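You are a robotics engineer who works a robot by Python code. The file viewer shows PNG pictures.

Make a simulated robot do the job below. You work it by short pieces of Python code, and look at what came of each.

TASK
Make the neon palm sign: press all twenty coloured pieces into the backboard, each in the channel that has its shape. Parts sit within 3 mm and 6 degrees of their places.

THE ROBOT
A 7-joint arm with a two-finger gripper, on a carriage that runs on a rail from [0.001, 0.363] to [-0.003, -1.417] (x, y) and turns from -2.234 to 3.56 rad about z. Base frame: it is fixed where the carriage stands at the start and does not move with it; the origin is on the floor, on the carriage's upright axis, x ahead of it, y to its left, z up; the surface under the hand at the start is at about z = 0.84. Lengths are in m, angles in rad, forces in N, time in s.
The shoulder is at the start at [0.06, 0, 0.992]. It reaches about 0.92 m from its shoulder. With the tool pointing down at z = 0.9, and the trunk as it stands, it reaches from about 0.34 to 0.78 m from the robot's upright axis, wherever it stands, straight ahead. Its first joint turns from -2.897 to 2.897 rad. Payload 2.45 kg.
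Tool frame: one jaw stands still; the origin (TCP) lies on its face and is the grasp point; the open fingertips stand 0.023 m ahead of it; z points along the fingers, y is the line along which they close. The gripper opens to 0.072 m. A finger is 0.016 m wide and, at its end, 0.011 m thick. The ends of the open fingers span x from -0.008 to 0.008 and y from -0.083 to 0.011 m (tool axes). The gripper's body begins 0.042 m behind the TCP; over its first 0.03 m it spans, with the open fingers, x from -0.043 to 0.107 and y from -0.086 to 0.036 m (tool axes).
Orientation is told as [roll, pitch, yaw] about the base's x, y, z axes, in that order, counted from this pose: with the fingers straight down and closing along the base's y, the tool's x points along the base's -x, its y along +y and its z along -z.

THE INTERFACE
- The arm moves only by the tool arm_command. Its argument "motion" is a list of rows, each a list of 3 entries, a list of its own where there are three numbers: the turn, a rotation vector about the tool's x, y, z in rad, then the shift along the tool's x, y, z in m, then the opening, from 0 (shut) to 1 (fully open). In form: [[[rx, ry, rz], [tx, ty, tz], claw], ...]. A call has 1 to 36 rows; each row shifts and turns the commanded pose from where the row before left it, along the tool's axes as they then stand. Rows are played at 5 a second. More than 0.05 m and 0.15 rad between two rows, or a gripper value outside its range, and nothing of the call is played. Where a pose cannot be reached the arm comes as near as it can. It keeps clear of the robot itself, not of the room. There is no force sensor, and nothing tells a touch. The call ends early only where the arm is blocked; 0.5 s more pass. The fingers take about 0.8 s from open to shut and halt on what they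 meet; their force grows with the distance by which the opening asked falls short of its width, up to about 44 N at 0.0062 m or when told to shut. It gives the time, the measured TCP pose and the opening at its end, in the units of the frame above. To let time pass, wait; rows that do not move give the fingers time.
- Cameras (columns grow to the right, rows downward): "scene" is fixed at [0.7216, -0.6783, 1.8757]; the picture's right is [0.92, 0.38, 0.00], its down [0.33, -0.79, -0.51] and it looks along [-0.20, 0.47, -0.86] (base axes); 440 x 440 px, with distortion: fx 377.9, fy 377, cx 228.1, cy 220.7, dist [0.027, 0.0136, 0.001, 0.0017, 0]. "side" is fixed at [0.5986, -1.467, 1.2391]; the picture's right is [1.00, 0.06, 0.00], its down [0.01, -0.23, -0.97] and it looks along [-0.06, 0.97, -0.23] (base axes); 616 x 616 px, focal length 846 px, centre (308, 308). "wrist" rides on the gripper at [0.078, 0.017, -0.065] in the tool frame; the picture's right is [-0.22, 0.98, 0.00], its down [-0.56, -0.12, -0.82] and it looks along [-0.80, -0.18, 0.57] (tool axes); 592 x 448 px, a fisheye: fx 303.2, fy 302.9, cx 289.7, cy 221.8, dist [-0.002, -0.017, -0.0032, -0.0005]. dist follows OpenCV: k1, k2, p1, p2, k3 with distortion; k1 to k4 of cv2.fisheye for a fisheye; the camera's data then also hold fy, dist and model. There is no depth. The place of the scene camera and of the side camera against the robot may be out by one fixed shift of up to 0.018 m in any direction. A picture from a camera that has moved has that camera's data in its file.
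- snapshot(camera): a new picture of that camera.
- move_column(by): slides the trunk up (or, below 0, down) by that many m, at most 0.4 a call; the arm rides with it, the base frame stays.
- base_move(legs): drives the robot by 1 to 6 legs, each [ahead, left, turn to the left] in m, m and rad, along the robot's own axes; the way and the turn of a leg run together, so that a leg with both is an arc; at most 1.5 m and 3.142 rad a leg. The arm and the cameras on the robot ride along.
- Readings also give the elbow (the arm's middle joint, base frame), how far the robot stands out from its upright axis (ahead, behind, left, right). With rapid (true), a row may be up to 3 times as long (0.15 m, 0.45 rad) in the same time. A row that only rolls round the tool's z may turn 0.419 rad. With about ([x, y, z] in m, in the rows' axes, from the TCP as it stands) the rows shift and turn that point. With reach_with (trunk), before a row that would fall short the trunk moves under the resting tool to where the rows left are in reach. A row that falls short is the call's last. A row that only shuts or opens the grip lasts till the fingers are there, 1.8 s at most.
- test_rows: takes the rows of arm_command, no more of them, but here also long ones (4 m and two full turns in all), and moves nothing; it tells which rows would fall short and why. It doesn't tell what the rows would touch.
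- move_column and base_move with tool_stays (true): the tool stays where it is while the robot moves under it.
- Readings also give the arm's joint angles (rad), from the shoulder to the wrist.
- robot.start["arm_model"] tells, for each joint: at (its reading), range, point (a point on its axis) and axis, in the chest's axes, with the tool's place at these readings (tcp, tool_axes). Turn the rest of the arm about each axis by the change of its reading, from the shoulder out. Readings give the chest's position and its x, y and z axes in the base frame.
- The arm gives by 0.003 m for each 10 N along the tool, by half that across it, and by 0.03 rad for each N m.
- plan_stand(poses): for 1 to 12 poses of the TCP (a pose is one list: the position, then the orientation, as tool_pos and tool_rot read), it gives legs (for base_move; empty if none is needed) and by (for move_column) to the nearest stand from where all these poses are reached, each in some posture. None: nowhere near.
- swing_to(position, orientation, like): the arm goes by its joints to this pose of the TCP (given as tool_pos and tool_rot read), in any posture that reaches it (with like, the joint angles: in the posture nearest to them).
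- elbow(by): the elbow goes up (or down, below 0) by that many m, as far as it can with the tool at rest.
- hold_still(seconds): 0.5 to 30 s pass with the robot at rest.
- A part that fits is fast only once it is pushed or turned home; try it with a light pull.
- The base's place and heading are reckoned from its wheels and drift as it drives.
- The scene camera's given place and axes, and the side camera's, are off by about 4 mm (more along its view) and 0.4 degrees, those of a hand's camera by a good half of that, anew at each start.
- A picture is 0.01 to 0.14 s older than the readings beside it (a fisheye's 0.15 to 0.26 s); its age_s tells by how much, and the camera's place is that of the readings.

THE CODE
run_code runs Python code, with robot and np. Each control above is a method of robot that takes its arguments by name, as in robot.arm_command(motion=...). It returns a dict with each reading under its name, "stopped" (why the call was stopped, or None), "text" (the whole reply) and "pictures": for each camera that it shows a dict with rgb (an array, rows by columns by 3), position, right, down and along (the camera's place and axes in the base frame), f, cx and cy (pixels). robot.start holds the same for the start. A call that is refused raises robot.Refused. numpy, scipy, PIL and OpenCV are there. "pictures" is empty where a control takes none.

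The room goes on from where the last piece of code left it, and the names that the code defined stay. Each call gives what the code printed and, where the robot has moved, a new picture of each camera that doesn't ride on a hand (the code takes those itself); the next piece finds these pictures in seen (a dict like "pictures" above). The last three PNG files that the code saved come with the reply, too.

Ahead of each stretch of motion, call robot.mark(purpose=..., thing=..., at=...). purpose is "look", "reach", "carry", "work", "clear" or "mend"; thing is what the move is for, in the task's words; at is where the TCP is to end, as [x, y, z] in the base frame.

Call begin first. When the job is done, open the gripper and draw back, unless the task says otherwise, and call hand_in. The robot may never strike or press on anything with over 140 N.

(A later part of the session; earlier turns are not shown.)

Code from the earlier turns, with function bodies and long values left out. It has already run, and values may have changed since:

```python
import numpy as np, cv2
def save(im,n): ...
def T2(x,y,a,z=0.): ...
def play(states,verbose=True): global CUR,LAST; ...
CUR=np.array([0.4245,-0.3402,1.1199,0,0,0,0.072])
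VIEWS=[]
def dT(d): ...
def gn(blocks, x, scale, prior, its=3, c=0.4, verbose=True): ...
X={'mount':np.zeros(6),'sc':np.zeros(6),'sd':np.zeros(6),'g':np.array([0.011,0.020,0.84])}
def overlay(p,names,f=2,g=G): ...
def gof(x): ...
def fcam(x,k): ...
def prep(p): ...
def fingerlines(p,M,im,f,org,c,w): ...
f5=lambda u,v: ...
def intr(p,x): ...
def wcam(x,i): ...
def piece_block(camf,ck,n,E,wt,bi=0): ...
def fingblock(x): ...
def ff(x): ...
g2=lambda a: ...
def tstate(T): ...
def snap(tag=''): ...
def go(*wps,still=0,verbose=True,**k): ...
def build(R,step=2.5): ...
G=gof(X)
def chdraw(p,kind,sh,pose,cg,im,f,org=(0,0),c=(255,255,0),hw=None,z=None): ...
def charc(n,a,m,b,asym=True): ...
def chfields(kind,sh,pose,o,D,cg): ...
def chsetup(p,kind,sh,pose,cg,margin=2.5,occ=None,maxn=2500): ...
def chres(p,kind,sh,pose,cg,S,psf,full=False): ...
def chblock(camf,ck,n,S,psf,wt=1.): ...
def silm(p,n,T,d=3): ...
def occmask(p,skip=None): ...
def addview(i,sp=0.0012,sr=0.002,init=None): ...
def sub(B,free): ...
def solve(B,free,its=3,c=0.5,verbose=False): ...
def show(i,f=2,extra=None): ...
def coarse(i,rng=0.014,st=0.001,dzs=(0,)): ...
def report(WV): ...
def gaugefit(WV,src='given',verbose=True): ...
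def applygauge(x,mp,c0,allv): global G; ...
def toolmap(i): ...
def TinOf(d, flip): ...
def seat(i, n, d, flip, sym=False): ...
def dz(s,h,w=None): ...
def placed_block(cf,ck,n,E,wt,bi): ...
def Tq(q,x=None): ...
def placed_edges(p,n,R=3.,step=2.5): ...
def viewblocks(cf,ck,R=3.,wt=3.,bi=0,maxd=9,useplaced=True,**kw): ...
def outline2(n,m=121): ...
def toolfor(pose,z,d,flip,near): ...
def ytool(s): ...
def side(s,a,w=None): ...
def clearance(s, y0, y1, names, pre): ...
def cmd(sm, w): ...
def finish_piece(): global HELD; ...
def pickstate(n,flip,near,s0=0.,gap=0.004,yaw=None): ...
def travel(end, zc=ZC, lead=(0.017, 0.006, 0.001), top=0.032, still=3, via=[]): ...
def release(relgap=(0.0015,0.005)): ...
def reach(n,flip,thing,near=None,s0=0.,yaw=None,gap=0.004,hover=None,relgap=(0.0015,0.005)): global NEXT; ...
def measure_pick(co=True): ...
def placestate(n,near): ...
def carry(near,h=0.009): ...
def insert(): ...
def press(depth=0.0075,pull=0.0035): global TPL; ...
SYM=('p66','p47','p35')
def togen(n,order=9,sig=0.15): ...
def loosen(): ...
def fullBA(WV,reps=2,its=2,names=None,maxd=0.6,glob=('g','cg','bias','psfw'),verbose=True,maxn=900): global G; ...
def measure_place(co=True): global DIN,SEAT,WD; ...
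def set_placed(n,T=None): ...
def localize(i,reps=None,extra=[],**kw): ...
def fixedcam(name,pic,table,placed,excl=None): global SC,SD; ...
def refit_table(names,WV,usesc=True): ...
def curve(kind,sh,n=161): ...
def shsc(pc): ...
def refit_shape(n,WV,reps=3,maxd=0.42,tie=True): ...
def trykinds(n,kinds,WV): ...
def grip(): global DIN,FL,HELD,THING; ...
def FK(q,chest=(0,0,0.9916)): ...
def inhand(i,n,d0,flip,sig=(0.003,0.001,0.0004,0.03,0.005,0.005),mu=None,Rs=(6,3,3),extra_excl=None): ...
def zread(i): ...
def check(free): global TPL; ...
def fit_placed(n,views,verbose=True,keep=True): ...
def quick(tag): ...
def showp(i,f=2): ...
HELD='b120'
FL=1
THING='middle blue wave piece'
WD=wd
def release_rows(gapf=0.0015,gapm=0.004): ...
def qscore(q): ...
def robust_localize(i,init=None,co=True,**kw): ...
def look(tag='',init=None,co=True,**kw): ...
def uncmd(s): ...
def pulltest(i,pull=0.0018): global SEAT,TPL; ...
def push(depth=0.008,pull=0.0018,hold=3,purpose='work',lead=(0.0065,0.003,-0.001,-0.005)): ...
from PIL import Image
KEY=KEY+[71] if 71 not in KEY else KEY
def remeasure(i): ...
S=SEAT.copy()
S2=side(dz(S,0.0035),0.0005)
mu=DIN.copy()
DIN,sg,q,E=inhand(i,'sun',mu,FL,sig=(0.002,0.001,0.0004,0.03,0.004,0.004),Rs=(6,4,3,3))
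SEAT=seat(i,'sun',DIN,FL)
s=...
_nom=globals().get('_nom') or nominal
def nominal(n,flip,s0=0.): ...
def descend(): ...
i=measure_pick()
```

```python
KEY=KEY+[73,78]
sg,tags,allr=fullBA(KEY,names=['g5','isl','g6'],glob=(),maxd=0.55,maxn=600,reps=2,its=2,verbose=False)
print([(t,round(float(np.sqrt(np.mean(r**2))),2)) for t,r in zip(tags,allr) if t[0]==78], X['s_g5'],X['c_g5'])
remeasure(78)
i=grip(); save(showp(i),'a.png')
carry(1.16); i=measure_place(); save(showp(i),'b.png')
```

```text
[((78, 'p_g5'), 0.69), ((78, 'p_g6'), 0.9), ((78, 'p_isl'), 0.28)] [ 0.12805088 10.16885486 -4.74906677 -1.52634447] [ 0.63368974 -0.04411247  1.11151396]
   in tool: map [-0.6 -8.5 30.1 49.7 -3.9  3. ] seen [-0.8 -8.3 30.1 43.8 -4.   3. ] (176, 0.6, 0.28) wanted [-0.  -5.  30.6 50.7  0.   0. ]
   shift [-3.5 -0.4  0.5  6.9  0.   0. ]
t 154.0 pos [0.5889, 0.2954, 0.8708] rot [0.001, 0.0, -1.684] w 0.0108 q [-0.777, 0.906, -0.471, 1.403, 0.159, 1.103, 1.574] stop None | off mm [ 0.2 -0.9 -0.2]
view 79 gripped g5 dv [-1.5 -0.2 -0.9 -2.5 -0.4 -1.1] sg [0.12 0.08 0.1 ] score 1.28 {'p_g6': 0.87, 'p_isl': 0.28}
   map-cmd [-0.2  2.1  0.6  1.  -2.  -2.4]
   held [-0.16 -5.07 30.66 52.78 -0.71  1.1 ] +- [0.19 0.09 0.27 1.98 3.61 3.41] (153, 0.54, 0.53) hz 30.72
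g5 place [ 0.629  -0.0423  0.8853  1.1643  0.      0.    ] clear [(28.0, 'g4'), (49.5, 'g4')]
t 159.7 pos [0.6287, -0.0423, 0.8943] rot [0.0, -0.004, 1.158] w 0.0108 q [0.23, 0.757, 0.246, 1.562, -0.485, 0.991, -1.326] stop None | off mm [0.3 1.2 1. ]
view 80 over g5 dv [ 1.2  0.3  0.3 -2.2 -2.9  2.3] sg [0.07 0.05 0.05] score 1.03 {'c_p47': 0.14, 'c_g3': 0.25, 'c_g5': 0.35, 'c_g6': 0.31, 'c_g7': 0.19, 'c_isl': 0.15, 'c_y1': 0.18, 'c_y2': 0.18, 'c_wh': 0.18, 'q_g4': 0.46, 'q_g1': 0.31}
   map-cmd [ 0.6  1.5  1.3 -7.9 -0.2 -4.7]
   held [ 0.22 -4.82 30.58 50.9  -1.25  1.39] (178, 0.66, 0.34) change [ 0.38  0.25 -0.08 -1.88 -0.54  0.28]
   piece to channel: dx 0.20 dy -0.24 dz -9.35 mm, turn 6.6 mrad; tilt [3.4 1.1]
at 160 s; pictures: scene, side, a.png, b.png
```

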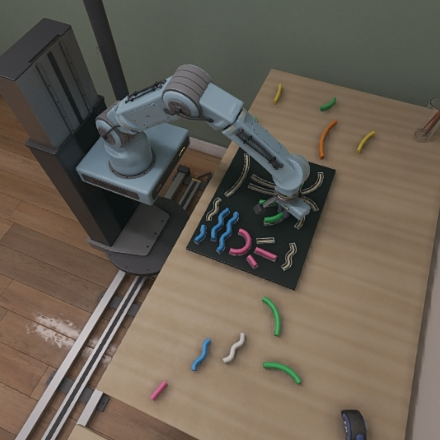

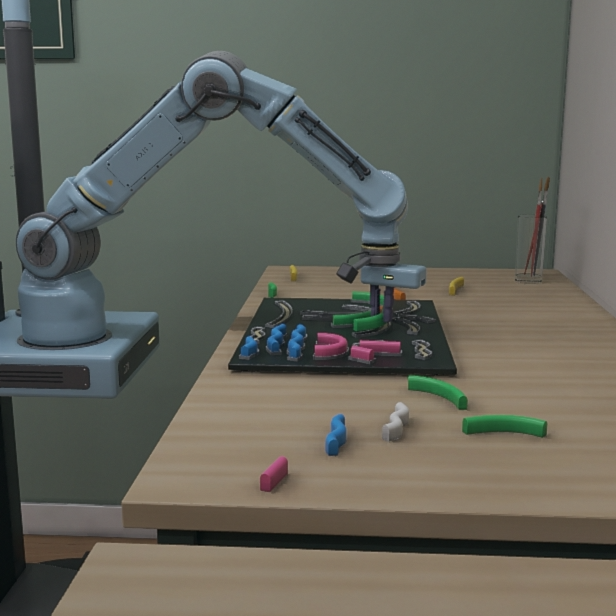

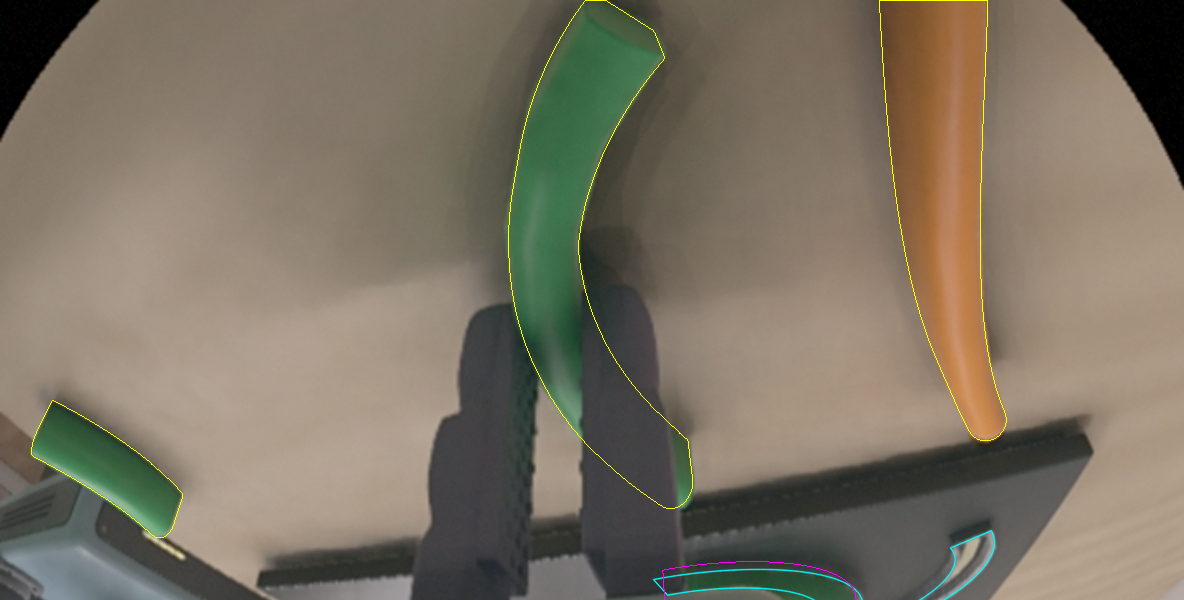

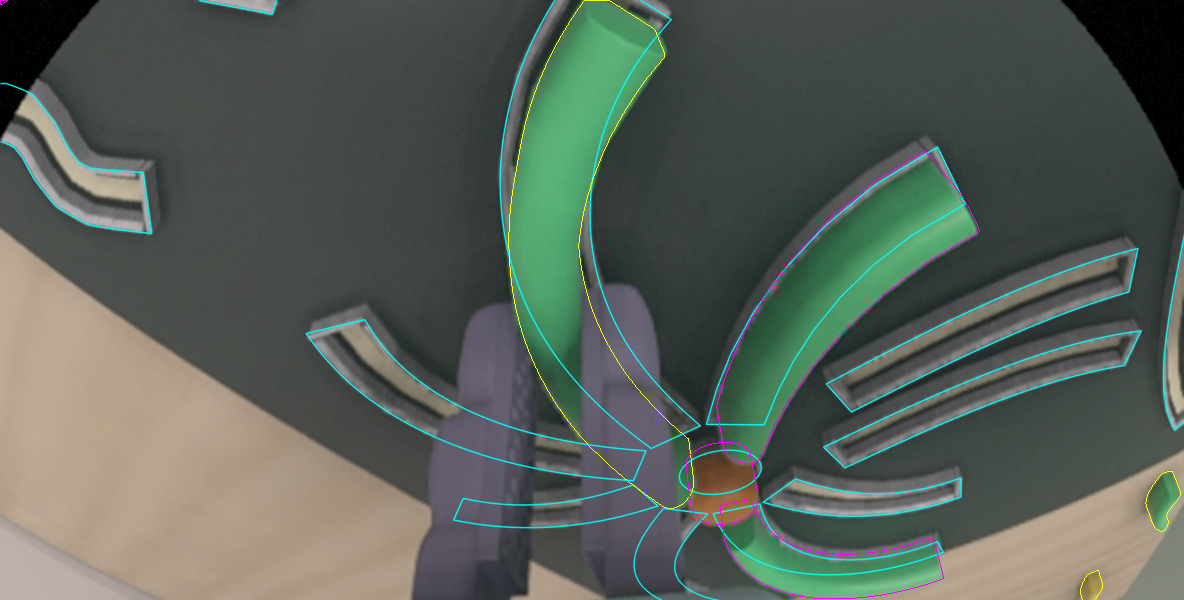

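```python
i,ok=push(); save(showp(i),'a.png')
for n in ('g4','dot','g1'): fit_placed(n,[80,i],keep=False)
```

```text
t 161.2 pos [0.6284, -0.0433, 0.8833] rot [-0.001, -0.002, 1.166] w 0.0101 q [0.23, 0.777, 0.244, 1.562, -0.487, 0.969, -1.321] stop None | off mm [-0.1  0.4  7.4]
view 81 press g5 dv [ 0.9  0.7  1.3 -1.6 -3.   1.4] sg [0.08 0.05 0.05] score 1.08 {'c_p47': 0.13, 'c_g3': 0.25, 'c_g5': 0.41, 'c_g6': 0.26, 'c_g7': 0.2, 'c_isl': 0.18, 'c_y1': 0.17, 'c_y2': 0.18, 'c_wh': 0.2, 'q_g4': 0.61, 'q_g1': 0.29}
   map-cmd [ 0.8  1.5  8.9 -7.7 -3.5 -4.3]
   piece to channel: dx -0.28 dy 0.10 dz 0.35 mm, turn -0.2 mrad; tilt [ 3.1 -2.2]
t 162.3 pos [0.6282, -0.0433, 0.8836] rot [0.001, -0.002, 1.166] w 0.0108 q [0.23, 0.771, 0.246, 1.567, -0.485, 0.969, -1.321] stop None | off mm [-0.3  0.4 -1.7]
view 82 pull g5 dv [ 0.9  0.7  1.3 -1.7 -3.   1.2] sg [0.07 0.05 0.05] score 1.12 {'c_p47': 0.13, 'c_g3': 0.26, 'c_g5': 0.44, 'c_g6': 0.29, 'c_g7': 0.2, 'c_isl': 0.18, 'c_y1': 0.18, 'c_y2': 0.17, 'c_wh': 0.19, 'q_g4': 0.63, 'q_g1': 0.33}
   map-cmd [ 0.6  1.5 -0.3 -7.4 -1.9 -4.2]
   FAST depth -0.35 moved [-0.24  0.05  0.25] read rise [0.3 0.3 1.9]
   seated g4 off [ 0.01 -0.21 -0.8   0.91 -1.62] +- [0.1  0.31 4.37 0.3  4.18] bias [0.19] [(79, 0.17), (104, 0.2)]
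   seated dot off [ 0.09 -0.02  0.    0.49  0.  ] +- [0.35 0.92 0.   0.53 0.  ] bias [0.22] [(16, 0.23), (10, 0.24)]
   seated g1 off [ 0.56 -0.18 -0.53  0.4  -2.15] +- [0.24 0.88 5.53 0.4  5.3 ] bias [0.17] [(56, 0.13), (49, 0.13)]
at 162 s; pictures: scene, side, a.png
```

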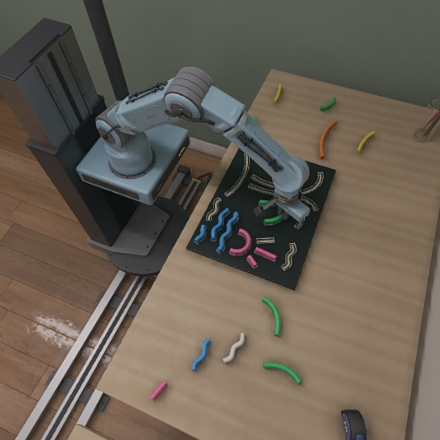

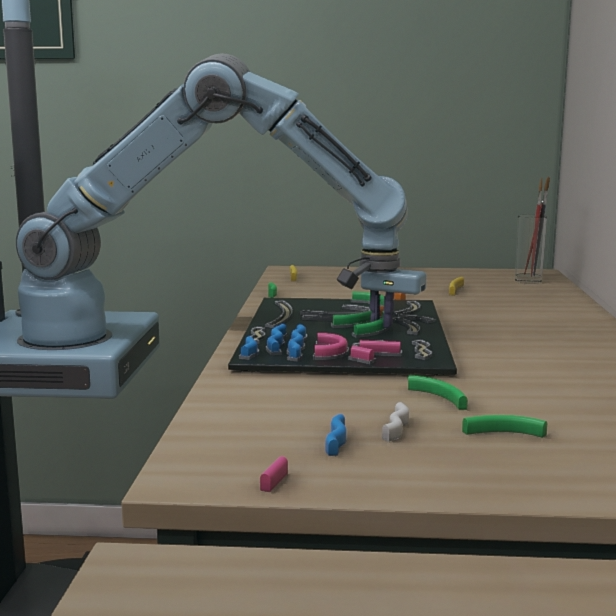

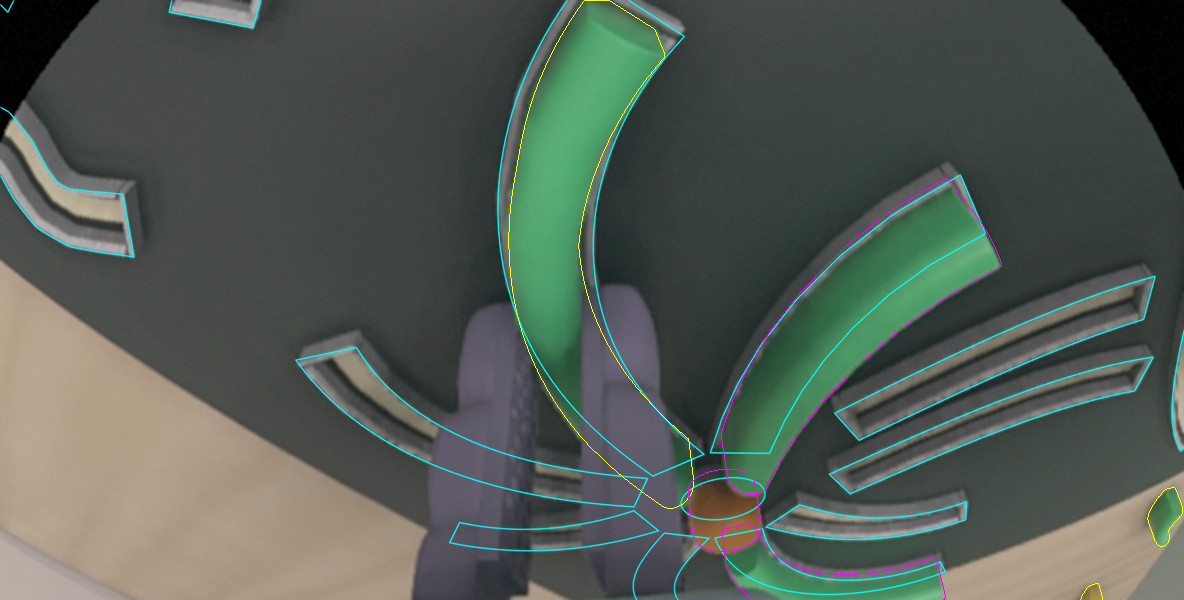

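```python
KEY=KEY+[80]
reach('isl',0,'orange island arc',near=1.57)
i=measure_pick(); save(showp(i),'a.png')
```

```text
isl pick [0.6556 0.3322 0.8715 1.5703 0.     0.    ] clear [(127.5, 'g7'), (99.6, 'y2')]
t 167.0 pos [0.6504, 0.3305, 0.8705] rot [0.002, -0.005, 1.568] w 0.0230 q [-0.382, 1.061, 0.302, 0.988, -0.661, 1.33, -1.283] stop None | off mm [-0.6 -0.5 -0. ]
view 83 at isl dv [ 2.2  1.8  2.1  0.2 -2.4  1.5] sg [0.06 0.05 0.1 ] score 0.73 {'p_g7': 0.15, 'p_isl': 0.37, 'p_y1': 0.49, 'p_y2': 0.31}
   map-cmd [ 0.6  1.6  0.8 -4.9  1.7 -3.6]
   in tool: map [ 0.5 -8.7 30.4 -7.3  1.7  3.6] seen [ 1.4 -8.9 30.4 -9.8  1.5  3.3] (227, 0.33, -0.12) wanted [-0.  -4.7 30.6 -2.4  0.   0. ]
   shift [ 4.1 -1.3  0.2  7.4  0.   0. ]
at 167 s; pictures: scene, side, a.png
```

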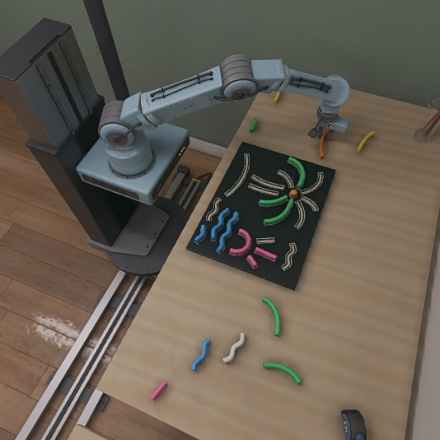

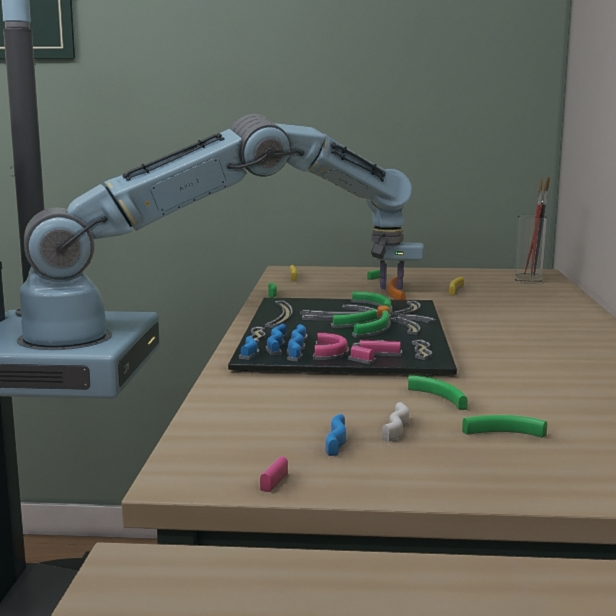

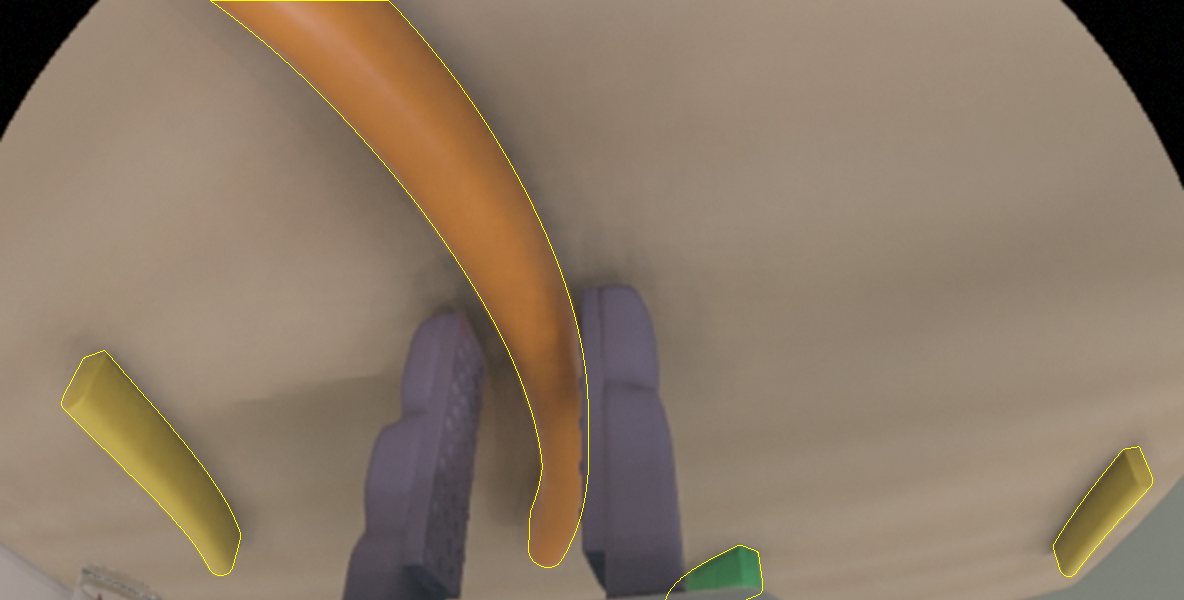

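```python
KEY=KEY+[83]
sg,tags,allr=fullBA(KEY,names=['isl','g6','y1','y2','g7'],glob=(),maxd=0.55,maxn=600,reps=2,its=2,verbose=False)
print([(t,round(float(np.sqrt(np.mean(r**2))),2)) for t,r in zip(tags,allr) if t[1].endswith('isl')], X['s_isl'],X['p_isl'],X['c_isl'],sg['s_isl'],sg['p_isl'],sg['c_isl'])
remeasure(83)
i=grip(); save(showp(i),'a.png')
D=np.linalg.inv(toolmap(i))@T2(*X['p_isl'],G['zt']); print('map in tool',D[:3,3]*1000)
```

```text
[((1, 'c_isl'), 0.15), ((6, 'c_isl'), 0.15), ((14, 'p_isl'), 0.12), ((15, 'p_isl'), 0.16), ((23, 'p_isl'), 0.2), ((25, 'p_isl'), 0.15), ((29, 'p_isl'), 0.19), ((68, 'p_isl'), 0.27), ((68, 'c_isl'), 0.17), ((71, 'p_isl'), 0.2), ((78, 'p_isl'), 0.28), ((80, 'p_isl'), 0.23), ((80, 'c_isl'), 0.15), ((83, 'p_isl'), 0.33)] [ 0.19187649  5.10123767  0.05999628 -0.31632087] [ 0.6603406   0.33217044 -1.56947058] [0.46189532 0.05596562 1.57619415] [0.00019013 0.02548129 0.0804574  0.07286185] [0.00005509 0.00010122 0.00090431] [0.00006021 0.00025334 0.00161492]
   in tool: map [ 0.6 -8.8 30.4 -6.4  1.6  3.6] seen [ 1.2 -8.9 30.4 -8.6  1.4  3.6] (221, 0.31, -0.12) wanted [-0.  -4.7 30.6 -1.   0.   0. ]
   shift [ 4.1 -1.2  0.2  7.6  0.   0. ]
t 167.9 pos [0.6548, 0.3295, 0.8709] rot [0.002, -0.003, 1.578] w 0.0111 q [-0.38, 1.07, 0.302, 0.967, -0.665, 1.344, -1.304] stop None | off mm [ 0.4 -0.3  0.2]
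view 84 gripped isl dv [ 1.2  1.5  1.   1.7 -1.   2.9] sg [0.23 0.06 0.12] score 0.65 {'p_g7': 0.25, 'p_y1': 0.45, 'p_y2': 0.18}
   map-cmd [ 1.7  1.6  1.  -3.5  1.  -2.8]
   held [  0.91  -5.21  30.8  -19.82  -1.25   1.23] +- [0.6  0.11 0.25 3.65 3.55 2.76] (200, 0.53, -0.06) hz 30.79
map in tool [-0.6763283  -4.26756591 30.79162129]
at 168 s; pictures: scene, side, a.png
```

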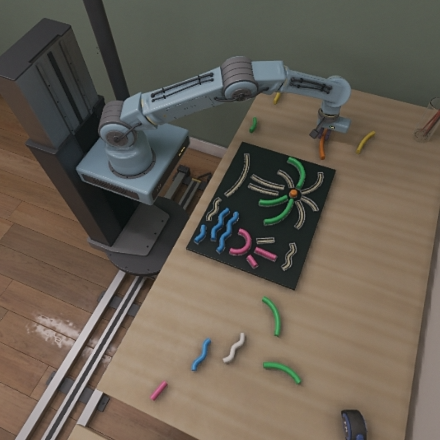

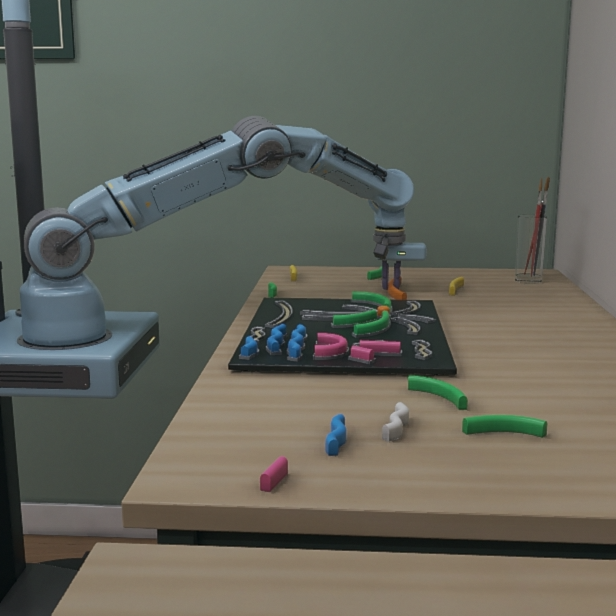

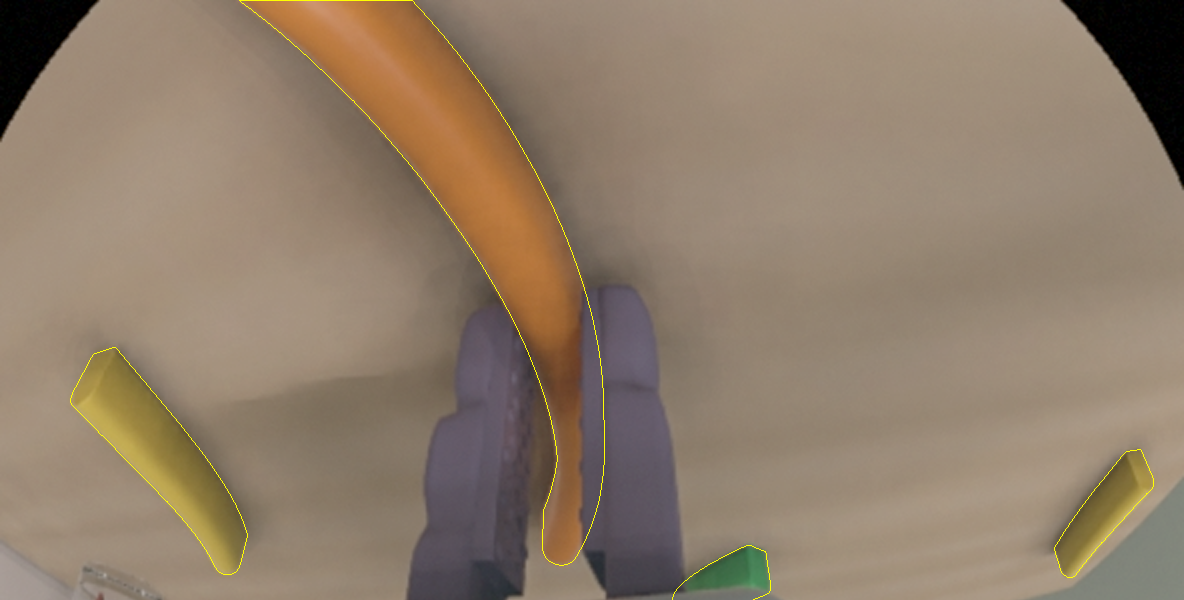

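```python
mu=DIN.copy(); mu[0]=-0.0003
DIN,sg,q,E=inhand(84,'isl',mu,FL,sig=(0.0002,0.001,0.0002,0.03,0.003,0.003)); print((DIN*1000).round(2),q); VIEWS[84]['Tin']=TinOf(DIN,FL)
s='''
def measure_place(co=True,sx=0.001):
    global SEAT,DIN,WD
    n=HELD; i=look('over '+n,co=co); WD=NEXT['wd']
    d,sg,q,E=inhand(i,n,DIN,FL,sig=(sx,0.0007,0.0002,0.015 if n!='dot' else 0,0.003,0.003)); print('   held',(d*1000).round(2),q,'change',((d-DIN)*1000).round(2))
    DIN=0.3*DIN+0.7*d; VIEWS[i]['Tin']=TinOf(DIN,FL); SEAT=seat(i,n,DIN,FL,sym=n in SYM); return i
'''
open('lib27.py','w').write(s); exec(s)
carry(-1.57); i=measure_place(sx=0.0003); save(showp(i),'b.png')
```

```text
[ -0.28  -5.13  30.8  -13.91  -2.41   2.82] (195, 0.52, -0.14)
isl place [ 0.467   0.0562  0.8854 -1.5793  0.      0.    ] clear [(95.8, 'g4'), (113.8, 'g4')]
t 174.0 pos [0.4654, 0.0547, 0.8941] rot [-0.001, 0.004, -1.576] w 0.0111 q [-0.457, 0.492, -0.405, 2.162, 0.206, 0.639, 1.189] stop None | off mm [-1.  -0.3  0.7]
view 85 over isl dv [ 0.1  0.  -0.4  2.4 -3.2  1.4] sg [0.1  0.11 0.16] score 0.96 {'c_g3': 0.21, 'c_isl': 0.22, 'c_y1': 0.16, 'c_y2': 0.18, 'c_b88': 0.25, 'q_p66': 0.54, 'q_g4': 0.45, 'q_g5': 0.18}
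   map-cmd [-1.9  2.   1.3  0.9 -0.9  6.3]
   held [ -0.29  -5.04  30.77 -13.27  -2.77   2.91] (109, 0.33, 0.11) change [-0.01  0.09 -0.03  0.63 -0.36  0.1 ]
   piece to channel: dx 2.46 dy -0.98 dz -9.30 mm, turn -0.4 mrad; tilt [ 9.1 -1.9]
at 174 s; pictures: scene, side, b.png
```

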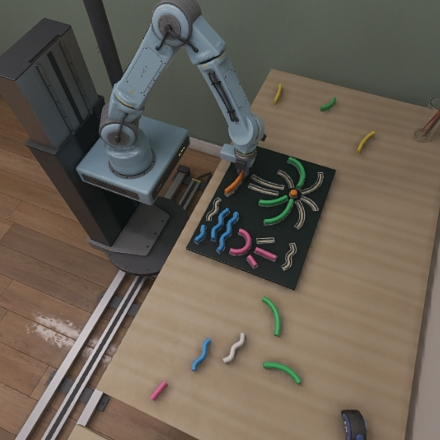

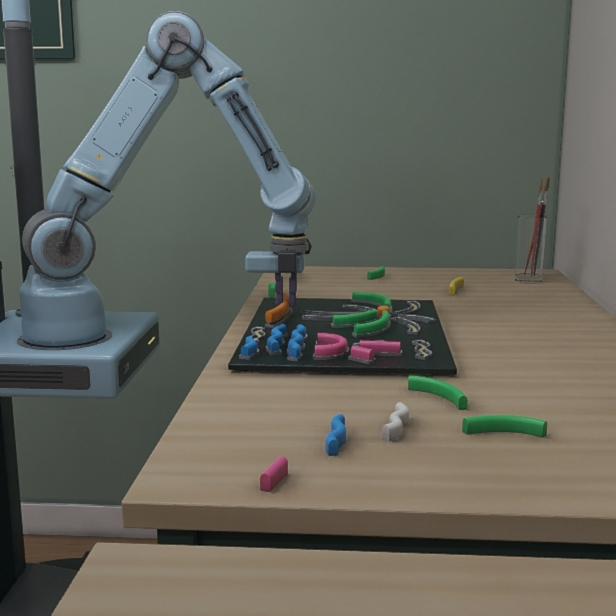

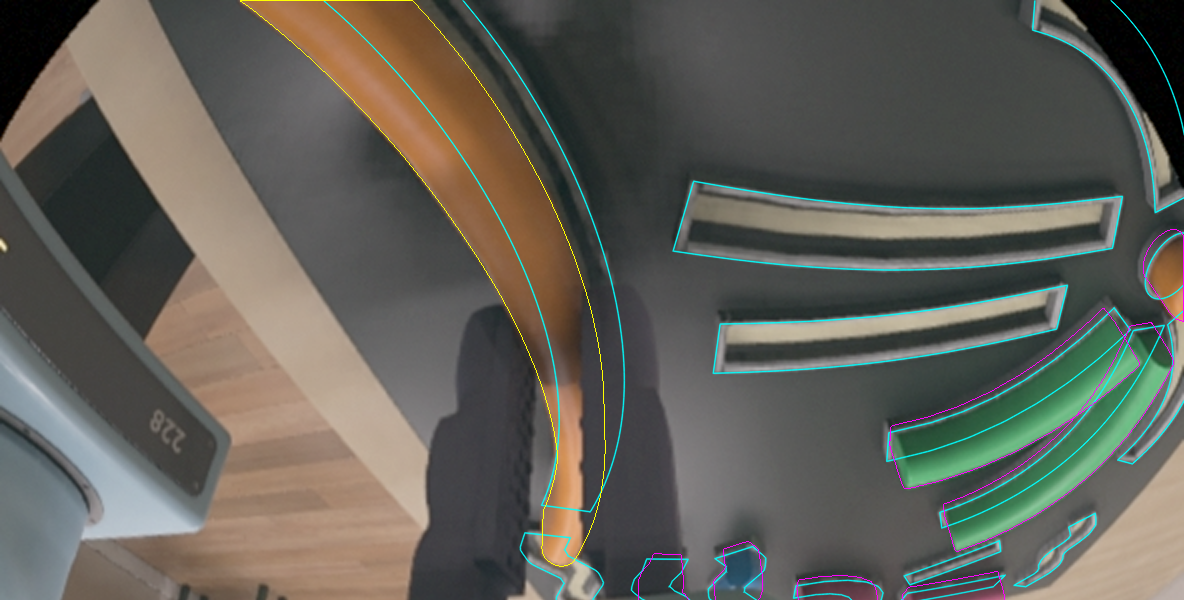

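```python
robot.mark(purpose='carry',thing=THING,at=SEAT[:3].tolist())
play([dz(SEAT,0.0075),dz(SEAT,0.0065),dz(SEAT,0.0065),dz(SEAT,0.0065)])
i=measure_place(sx=0.0003); save(showp(i),'b.png')
p=robot.snapshot(camera='side')['pictures']['side']
im=p['rgb'][280:350,230:330]; Image.fromarray(cv2.resize(im,None,fx=10,fy=10,interpolation=cv2.INTER_CUBIC)).save('a.png')
```

```text
t 174.9 pos [0.4694, 0.0539, 0.8891] rot [-0.001, 0.004, -1.576] w 0.0111 q [-0.449, 0.504, -0.4, 2.154, 0.213, 0.635, 1.182] stop None | off mm [ 0.5 -0.1 -1.5]
view 86 over isl dv [-1.2  0.5 -0.2  0.4 -0.9 -0.2] sg [0.12 0.13 0.15] score 0.97 {'c_g3': 0.22, 'c_isl': 0.21, 'c_y1': 0.16, 'c_y2': 0.19, 'c_b88': 0.26, 'q_p66': 0.54, 'q_g4': 0.4, 'q_g5': 0.2}
   map-cmd [-1.   2.   0.7  1.8 -0.8  5.8]
   held [ -0.28  -5.07  30.77 -13.3   -2.7    3.39] (118, 0.34, -0.0) change [ 0.01 -0.   -0.01  0.17 -0.04  0.5 ]
   piece to channel: dx -0.88 dy 0.05 dz -5.92 mm, turn -0.8 mrad; tilt [ 9. -2.]
at 175 s; pictures: scene, side, b.png, a.png
```

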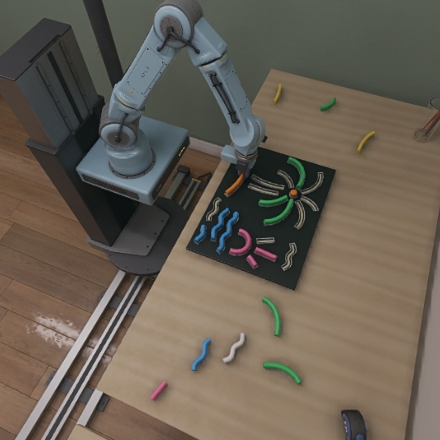

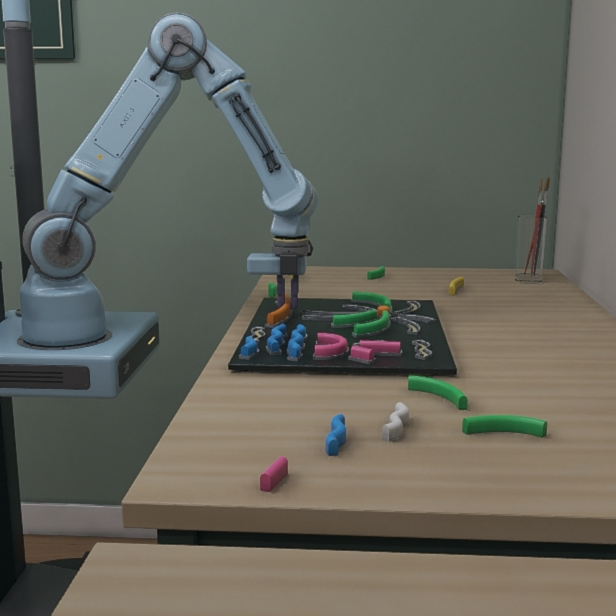

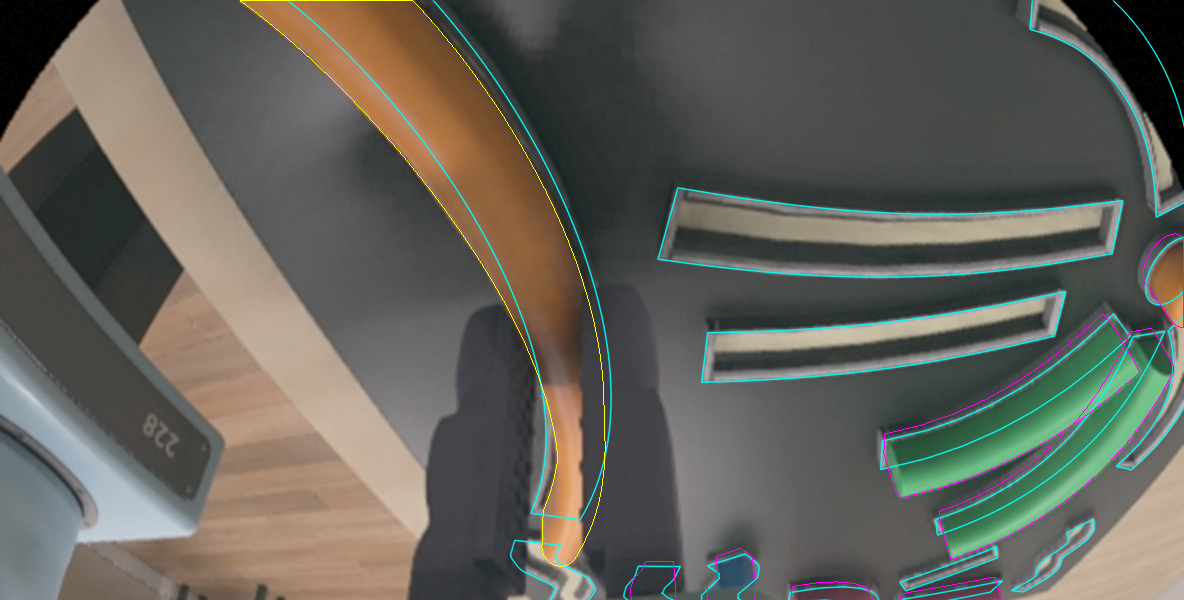

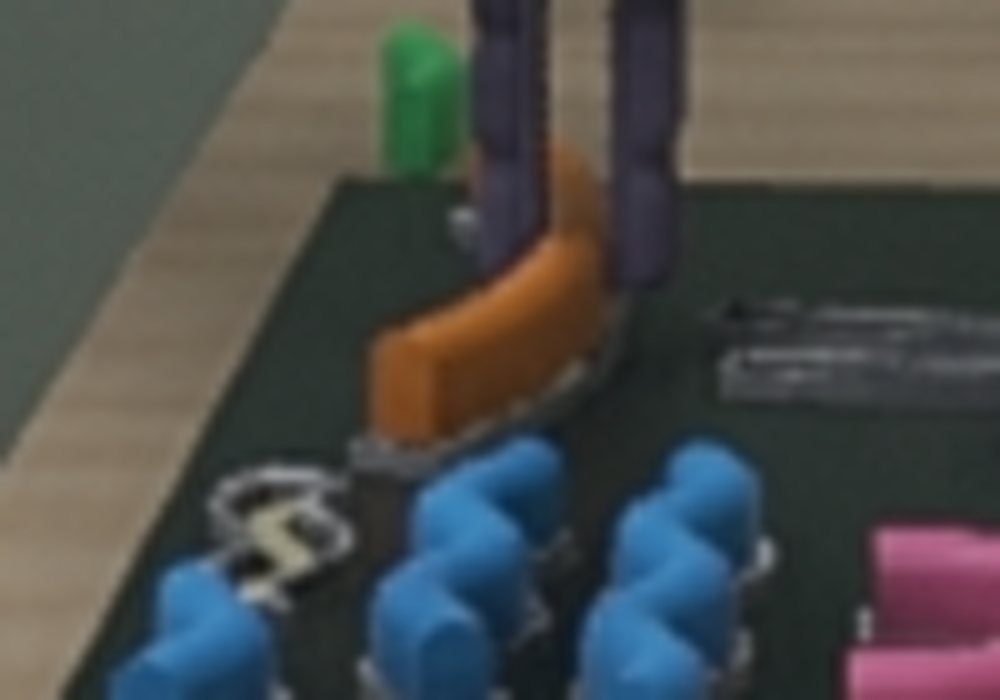

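```python
SEAT[0]+=0.0002
i,ok=push(lead=(0.005,0.002,-0.001,-0.005)); save(showp(i),'b.png')
p=robot.snapshot(camera='side')['pictures']['side']
im=p['rgb'][280:350,230:330]; Image.fromarray(cv2.resize(im,None,fx=10,fy=10,interpolation=cv2.INTER_CUBIC)).save('a.png')
```

```text
t 176.4 pos [0.4675, 0.054, 0.8849] rot [0.001, 0.001, -1.576] w 0.0111 q [-0.443, 0.517, -0.394, 2.157, 0.225, 0.62, 1.18] stop None | off mm [-0.7 -0.1  8.2]
view 87 press isl dv [-1.3  0.2  0.4  3.8 -2.8  1.9] sg [0.12 0.07 0.14] score 0.98 {'c_g3': 0.19, 'c_isl': 0.2, 'c_y1': 0.17, 'c_y2': 0.18, 'c_b88': 0.27, 'q_p66': 0.57, 'q_g4': 0.43, 'q_g5': 0.24}
   map-cmd [-1.3  2.1  9.1  3.3  1.   4.3]
   piece to channel: dx -0.01 dy -0.12 dz -0.42 mm, turn -1.5 mrad; tilt [ 7.5 -3.8]
t 177.5 pos [0.4675, 0.054, 0.8849] rot [-0.001, 0.001, -1.576] w 0.0111 q [-0.447, 0.513, -0.396, 2.159, 0.223, 0.62, 1.182] stop None | off mm [-0.7 -0.1 -2. ]
view 88 pull isl dv [-1.2  0.3  0.3  3.8 -3.4  1.3] sg [0.12 0.12 0.16] score 0.97 {'c_g3': 0.2, 'c_isl': 0.18, 'c_y1': 0.17, 'c_y2': 0.18, 'c_b88': 0.26, 'q_p66': 0.59, 'q_g4': 0.47, 'q_g5': 0.22}
   map-cmd [-1.2  2.2 -1.   3.2 -0.3  4.1]
   FAST depth 0.42 moved [0.02 0.09 0.14] read rise [0.  0.  0.5]
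at 178 s; pictures: scene, side, b.png, a.png
```

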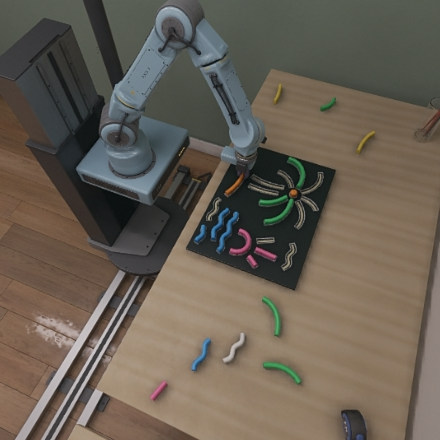

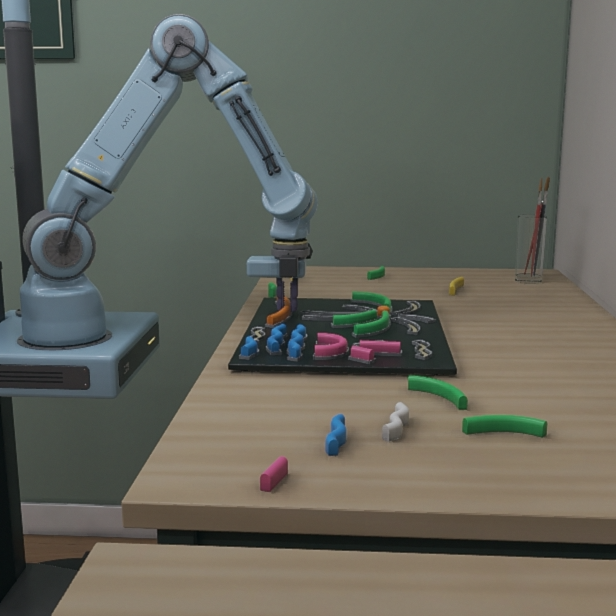

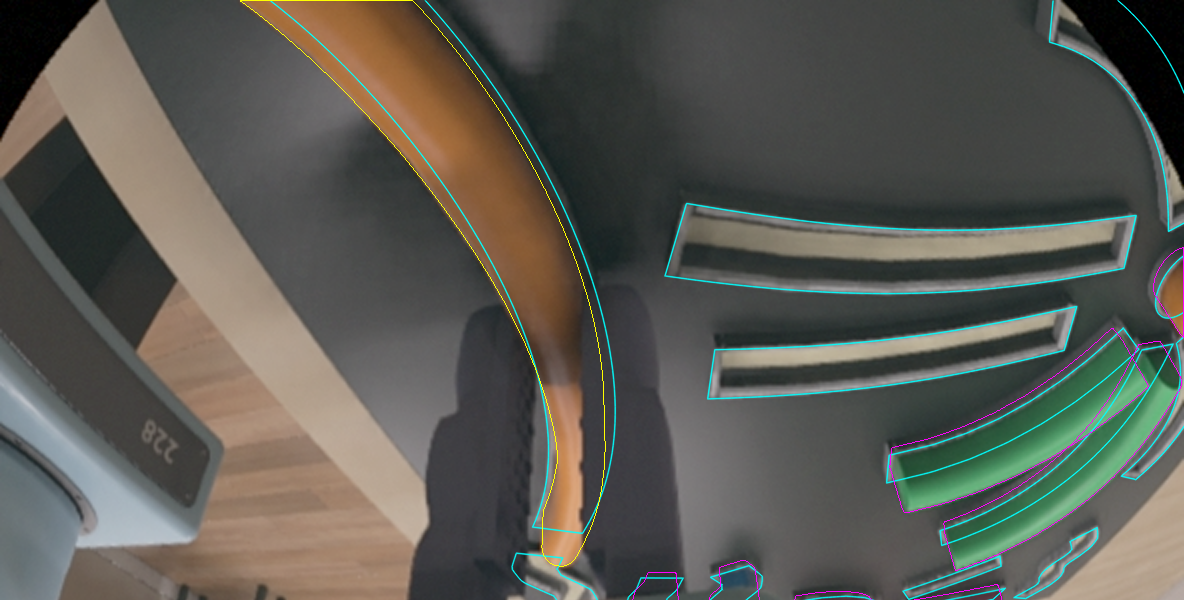

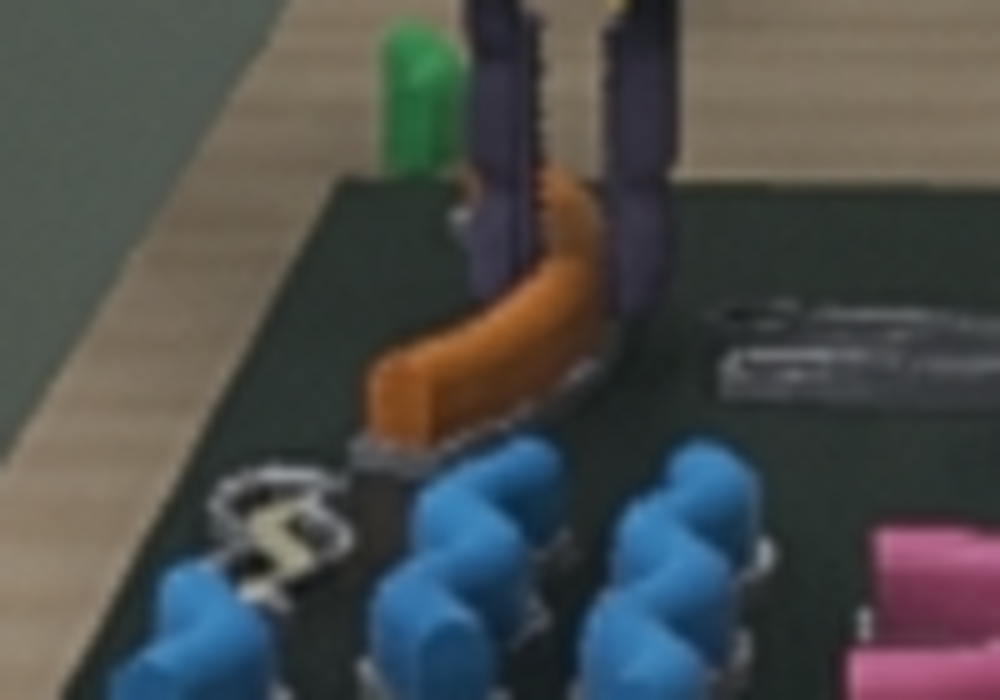

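```python
KEY=KEY+[86]
reach('g6',0,'short green leaf',near=-1.46)
i=measure_pick(); save(showp(i),'a.png')
```

```text
g6 pick [ 0.4172  0.2962  0.8715 -1.442   0.      0.    ] clear [(132.9, 'y1'), (139.4, 'y1')]
t 181.5 pos [0.42, 0.2957, 0.87] rot [-0.002, -0.003, -1.442] w 0.0227 q [-0.951, 0.627, -0.351, 1.977, 0.182, 0.696, 1.62] stop None | off mm [-0.6  0.1 -0.5]
view 89 at g6 dv [-1.9 -0.7 -1.1 -1.4  0.2 -1.7] sg [0.17 0.12 0.2 ] score 0.78 {'p_g6': 0.35, 'q_g1': 0.35}
   map-cmd [-1.5  1.6 -0.2  1.3 -4.2 -3.1]
   in tool: map [-0.6 -6.5 29.4 24.8 -4.1  3.1] seen [-0.6 -6.5 29.5 19.5 -4.2  3.2] (94, 0.32, -0.23) wanted [-0.  -4.7 30.6 23.6  0.   0. ]
   shift [-1.8 -0.9  1.1  4.   0.   0. ]
at 182 s; pictures: scene, side, a.png
```

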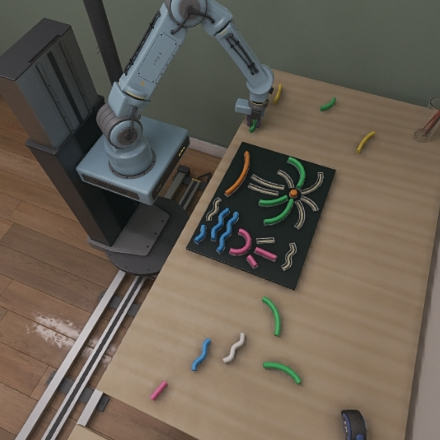

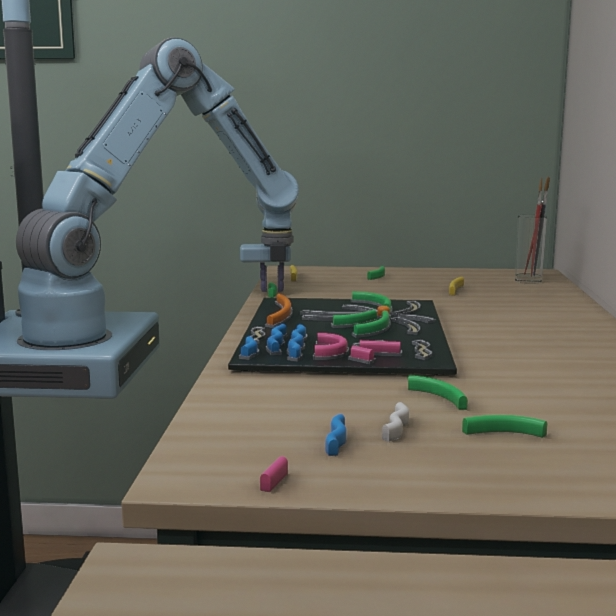

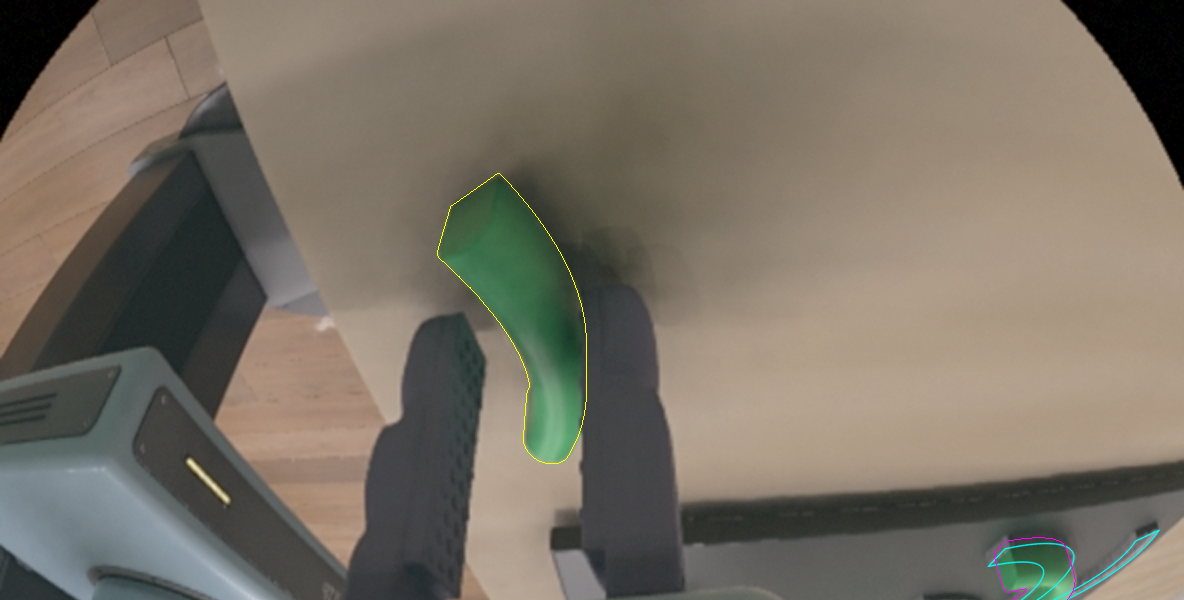

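```python
KEY=KEY+[89]
sg,tags,allr=fullBA(KEY,names=['g6','y1','y2','g7'],glob=(),maxd=0.55,maxn=600,reps=2,its=2,verbose=False)
print([(t,round(float(np.sqrt(np.mean(r**2))),2)) for t,r in zip(tags,allr) if t[1].endswith('g6')], X['s_g6'],X['p_g6'],X['c_g6'],sg['s_g6'],sg['p_g6'],sg['c_g6'])
remeasure(89)
i=grip(); save(showp(i),'a.png')
carry(-0.46); i=measure_place(); save(showp(i),'b.png')
```

```text
[((6, 'c_g6'), 0.41), ((8, 'c_g6'), 0.35), ((14, 'c_g6'), 0.12), ((15, 'c_g6'), 0.13), ((23, 'c_g6'), 0.31), ((68, 'p_g6'), 0.33), ((71, 'p_g6'), 0.34), ((78, 'p_g6'), 0.88), ((80, 'p_g6'), 0.22), ((80, 'c_g6'), 0.32), ((89, 'p_g6'), 0.31)] [ 0.06407617 14.92240692 -5.40877343 -2.09358673] [0.41261808 0.29568858 1.67729497] [0.69911439 0.03861456 2.66953447] [0.00017113 0.22579401 0.76887132 0.85807903] [0.00007739 0.00009351 0.00221391] [0.00032088 0.00015829 0.00582472]
   in tool: map [-0.7 -6.5 29.5 24.  -4.1  2.7] seen [-0.7 -6.5 29.5 21.8 -4.2  2.7] (91, 0.29, -0.24) wanted [-0.  -4.7 30.6 28.9  0.   0. ]
   shift [-1.8 -1.   1.1  7.1  0.   0. ]
t 182.8 pos [0.4197, 0.2934, 0.8712] rot [-0.001, -0.005, -1.433] w 0.0111 q [-0.948, 0.621, -0.349, 1.983, 0.18, 0.696, 1.613] stop None | off mm [ 0.2 -1.3 -0.4]
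view 90 gripped g6 dv [-0.4  0.2 -0.2 -1.1 -1.3 -0.4] sg [0.79 0.26 0.66] score 0.58 {'q_g1': 0.26}
   map-cmd [-0.   1.4 -0.3  1.6 -3.9 -2.9]
   held [ 0.79 -4.82 30.4  19.47 -0.66  0.3 ] +- [0.21 0.11 0.24 3.96 3.82 3.04] (107, 0.39, -0.2) hz 30.4
g6 place [ 0.7019  0.0426  0.885  -0.4526  0.      0.    ] clear [(45.6, 'dot'), (35.2, 'g5')]
t 186.1 pos [0.7016, 0.043, 0.8929] rot [-0.001, 0.0, -0.454] w 0.0111 q [-0.12, 0.918, -0.106, 1.197, -0.234, 1.211, 0.126] stop None | off mm [ 0.3  1.6 -0.1]
view 91 over g6 dv [ 2.  -1.5 -0.3 -1.5 -2.5  1. ] sg [0.07 0.07 0.08] score 1.25 {'c_p47': 0.2, 'c_g2': 0.21, 'c_g3': 0.21, 'c_g6': 0.29, 'c_wh': 0.21, 'q_p66': 0.16, 'q_dot': 0.87, 'q_g4': 0.63, 'q_g1': 0.66, 'q_g5': 0.78}
   map-cmd [-0.2  2.3  0.1 -4.6 -1.3 -1.8]
   held [ 1.04 -4.76 30.41 13.   -1.21  1.08] (101, 0.47, -0.0) change [ 0.25  0.07  0.01 -6.47 -0.55  0.78]
   piece to channel: dx 0.93 dy -1.16 dz -8.12 mm, turn 0.1 mrad; tilt [-1.   0.2]
at 186 s; pictures: scene, side, a.png, b.png
```

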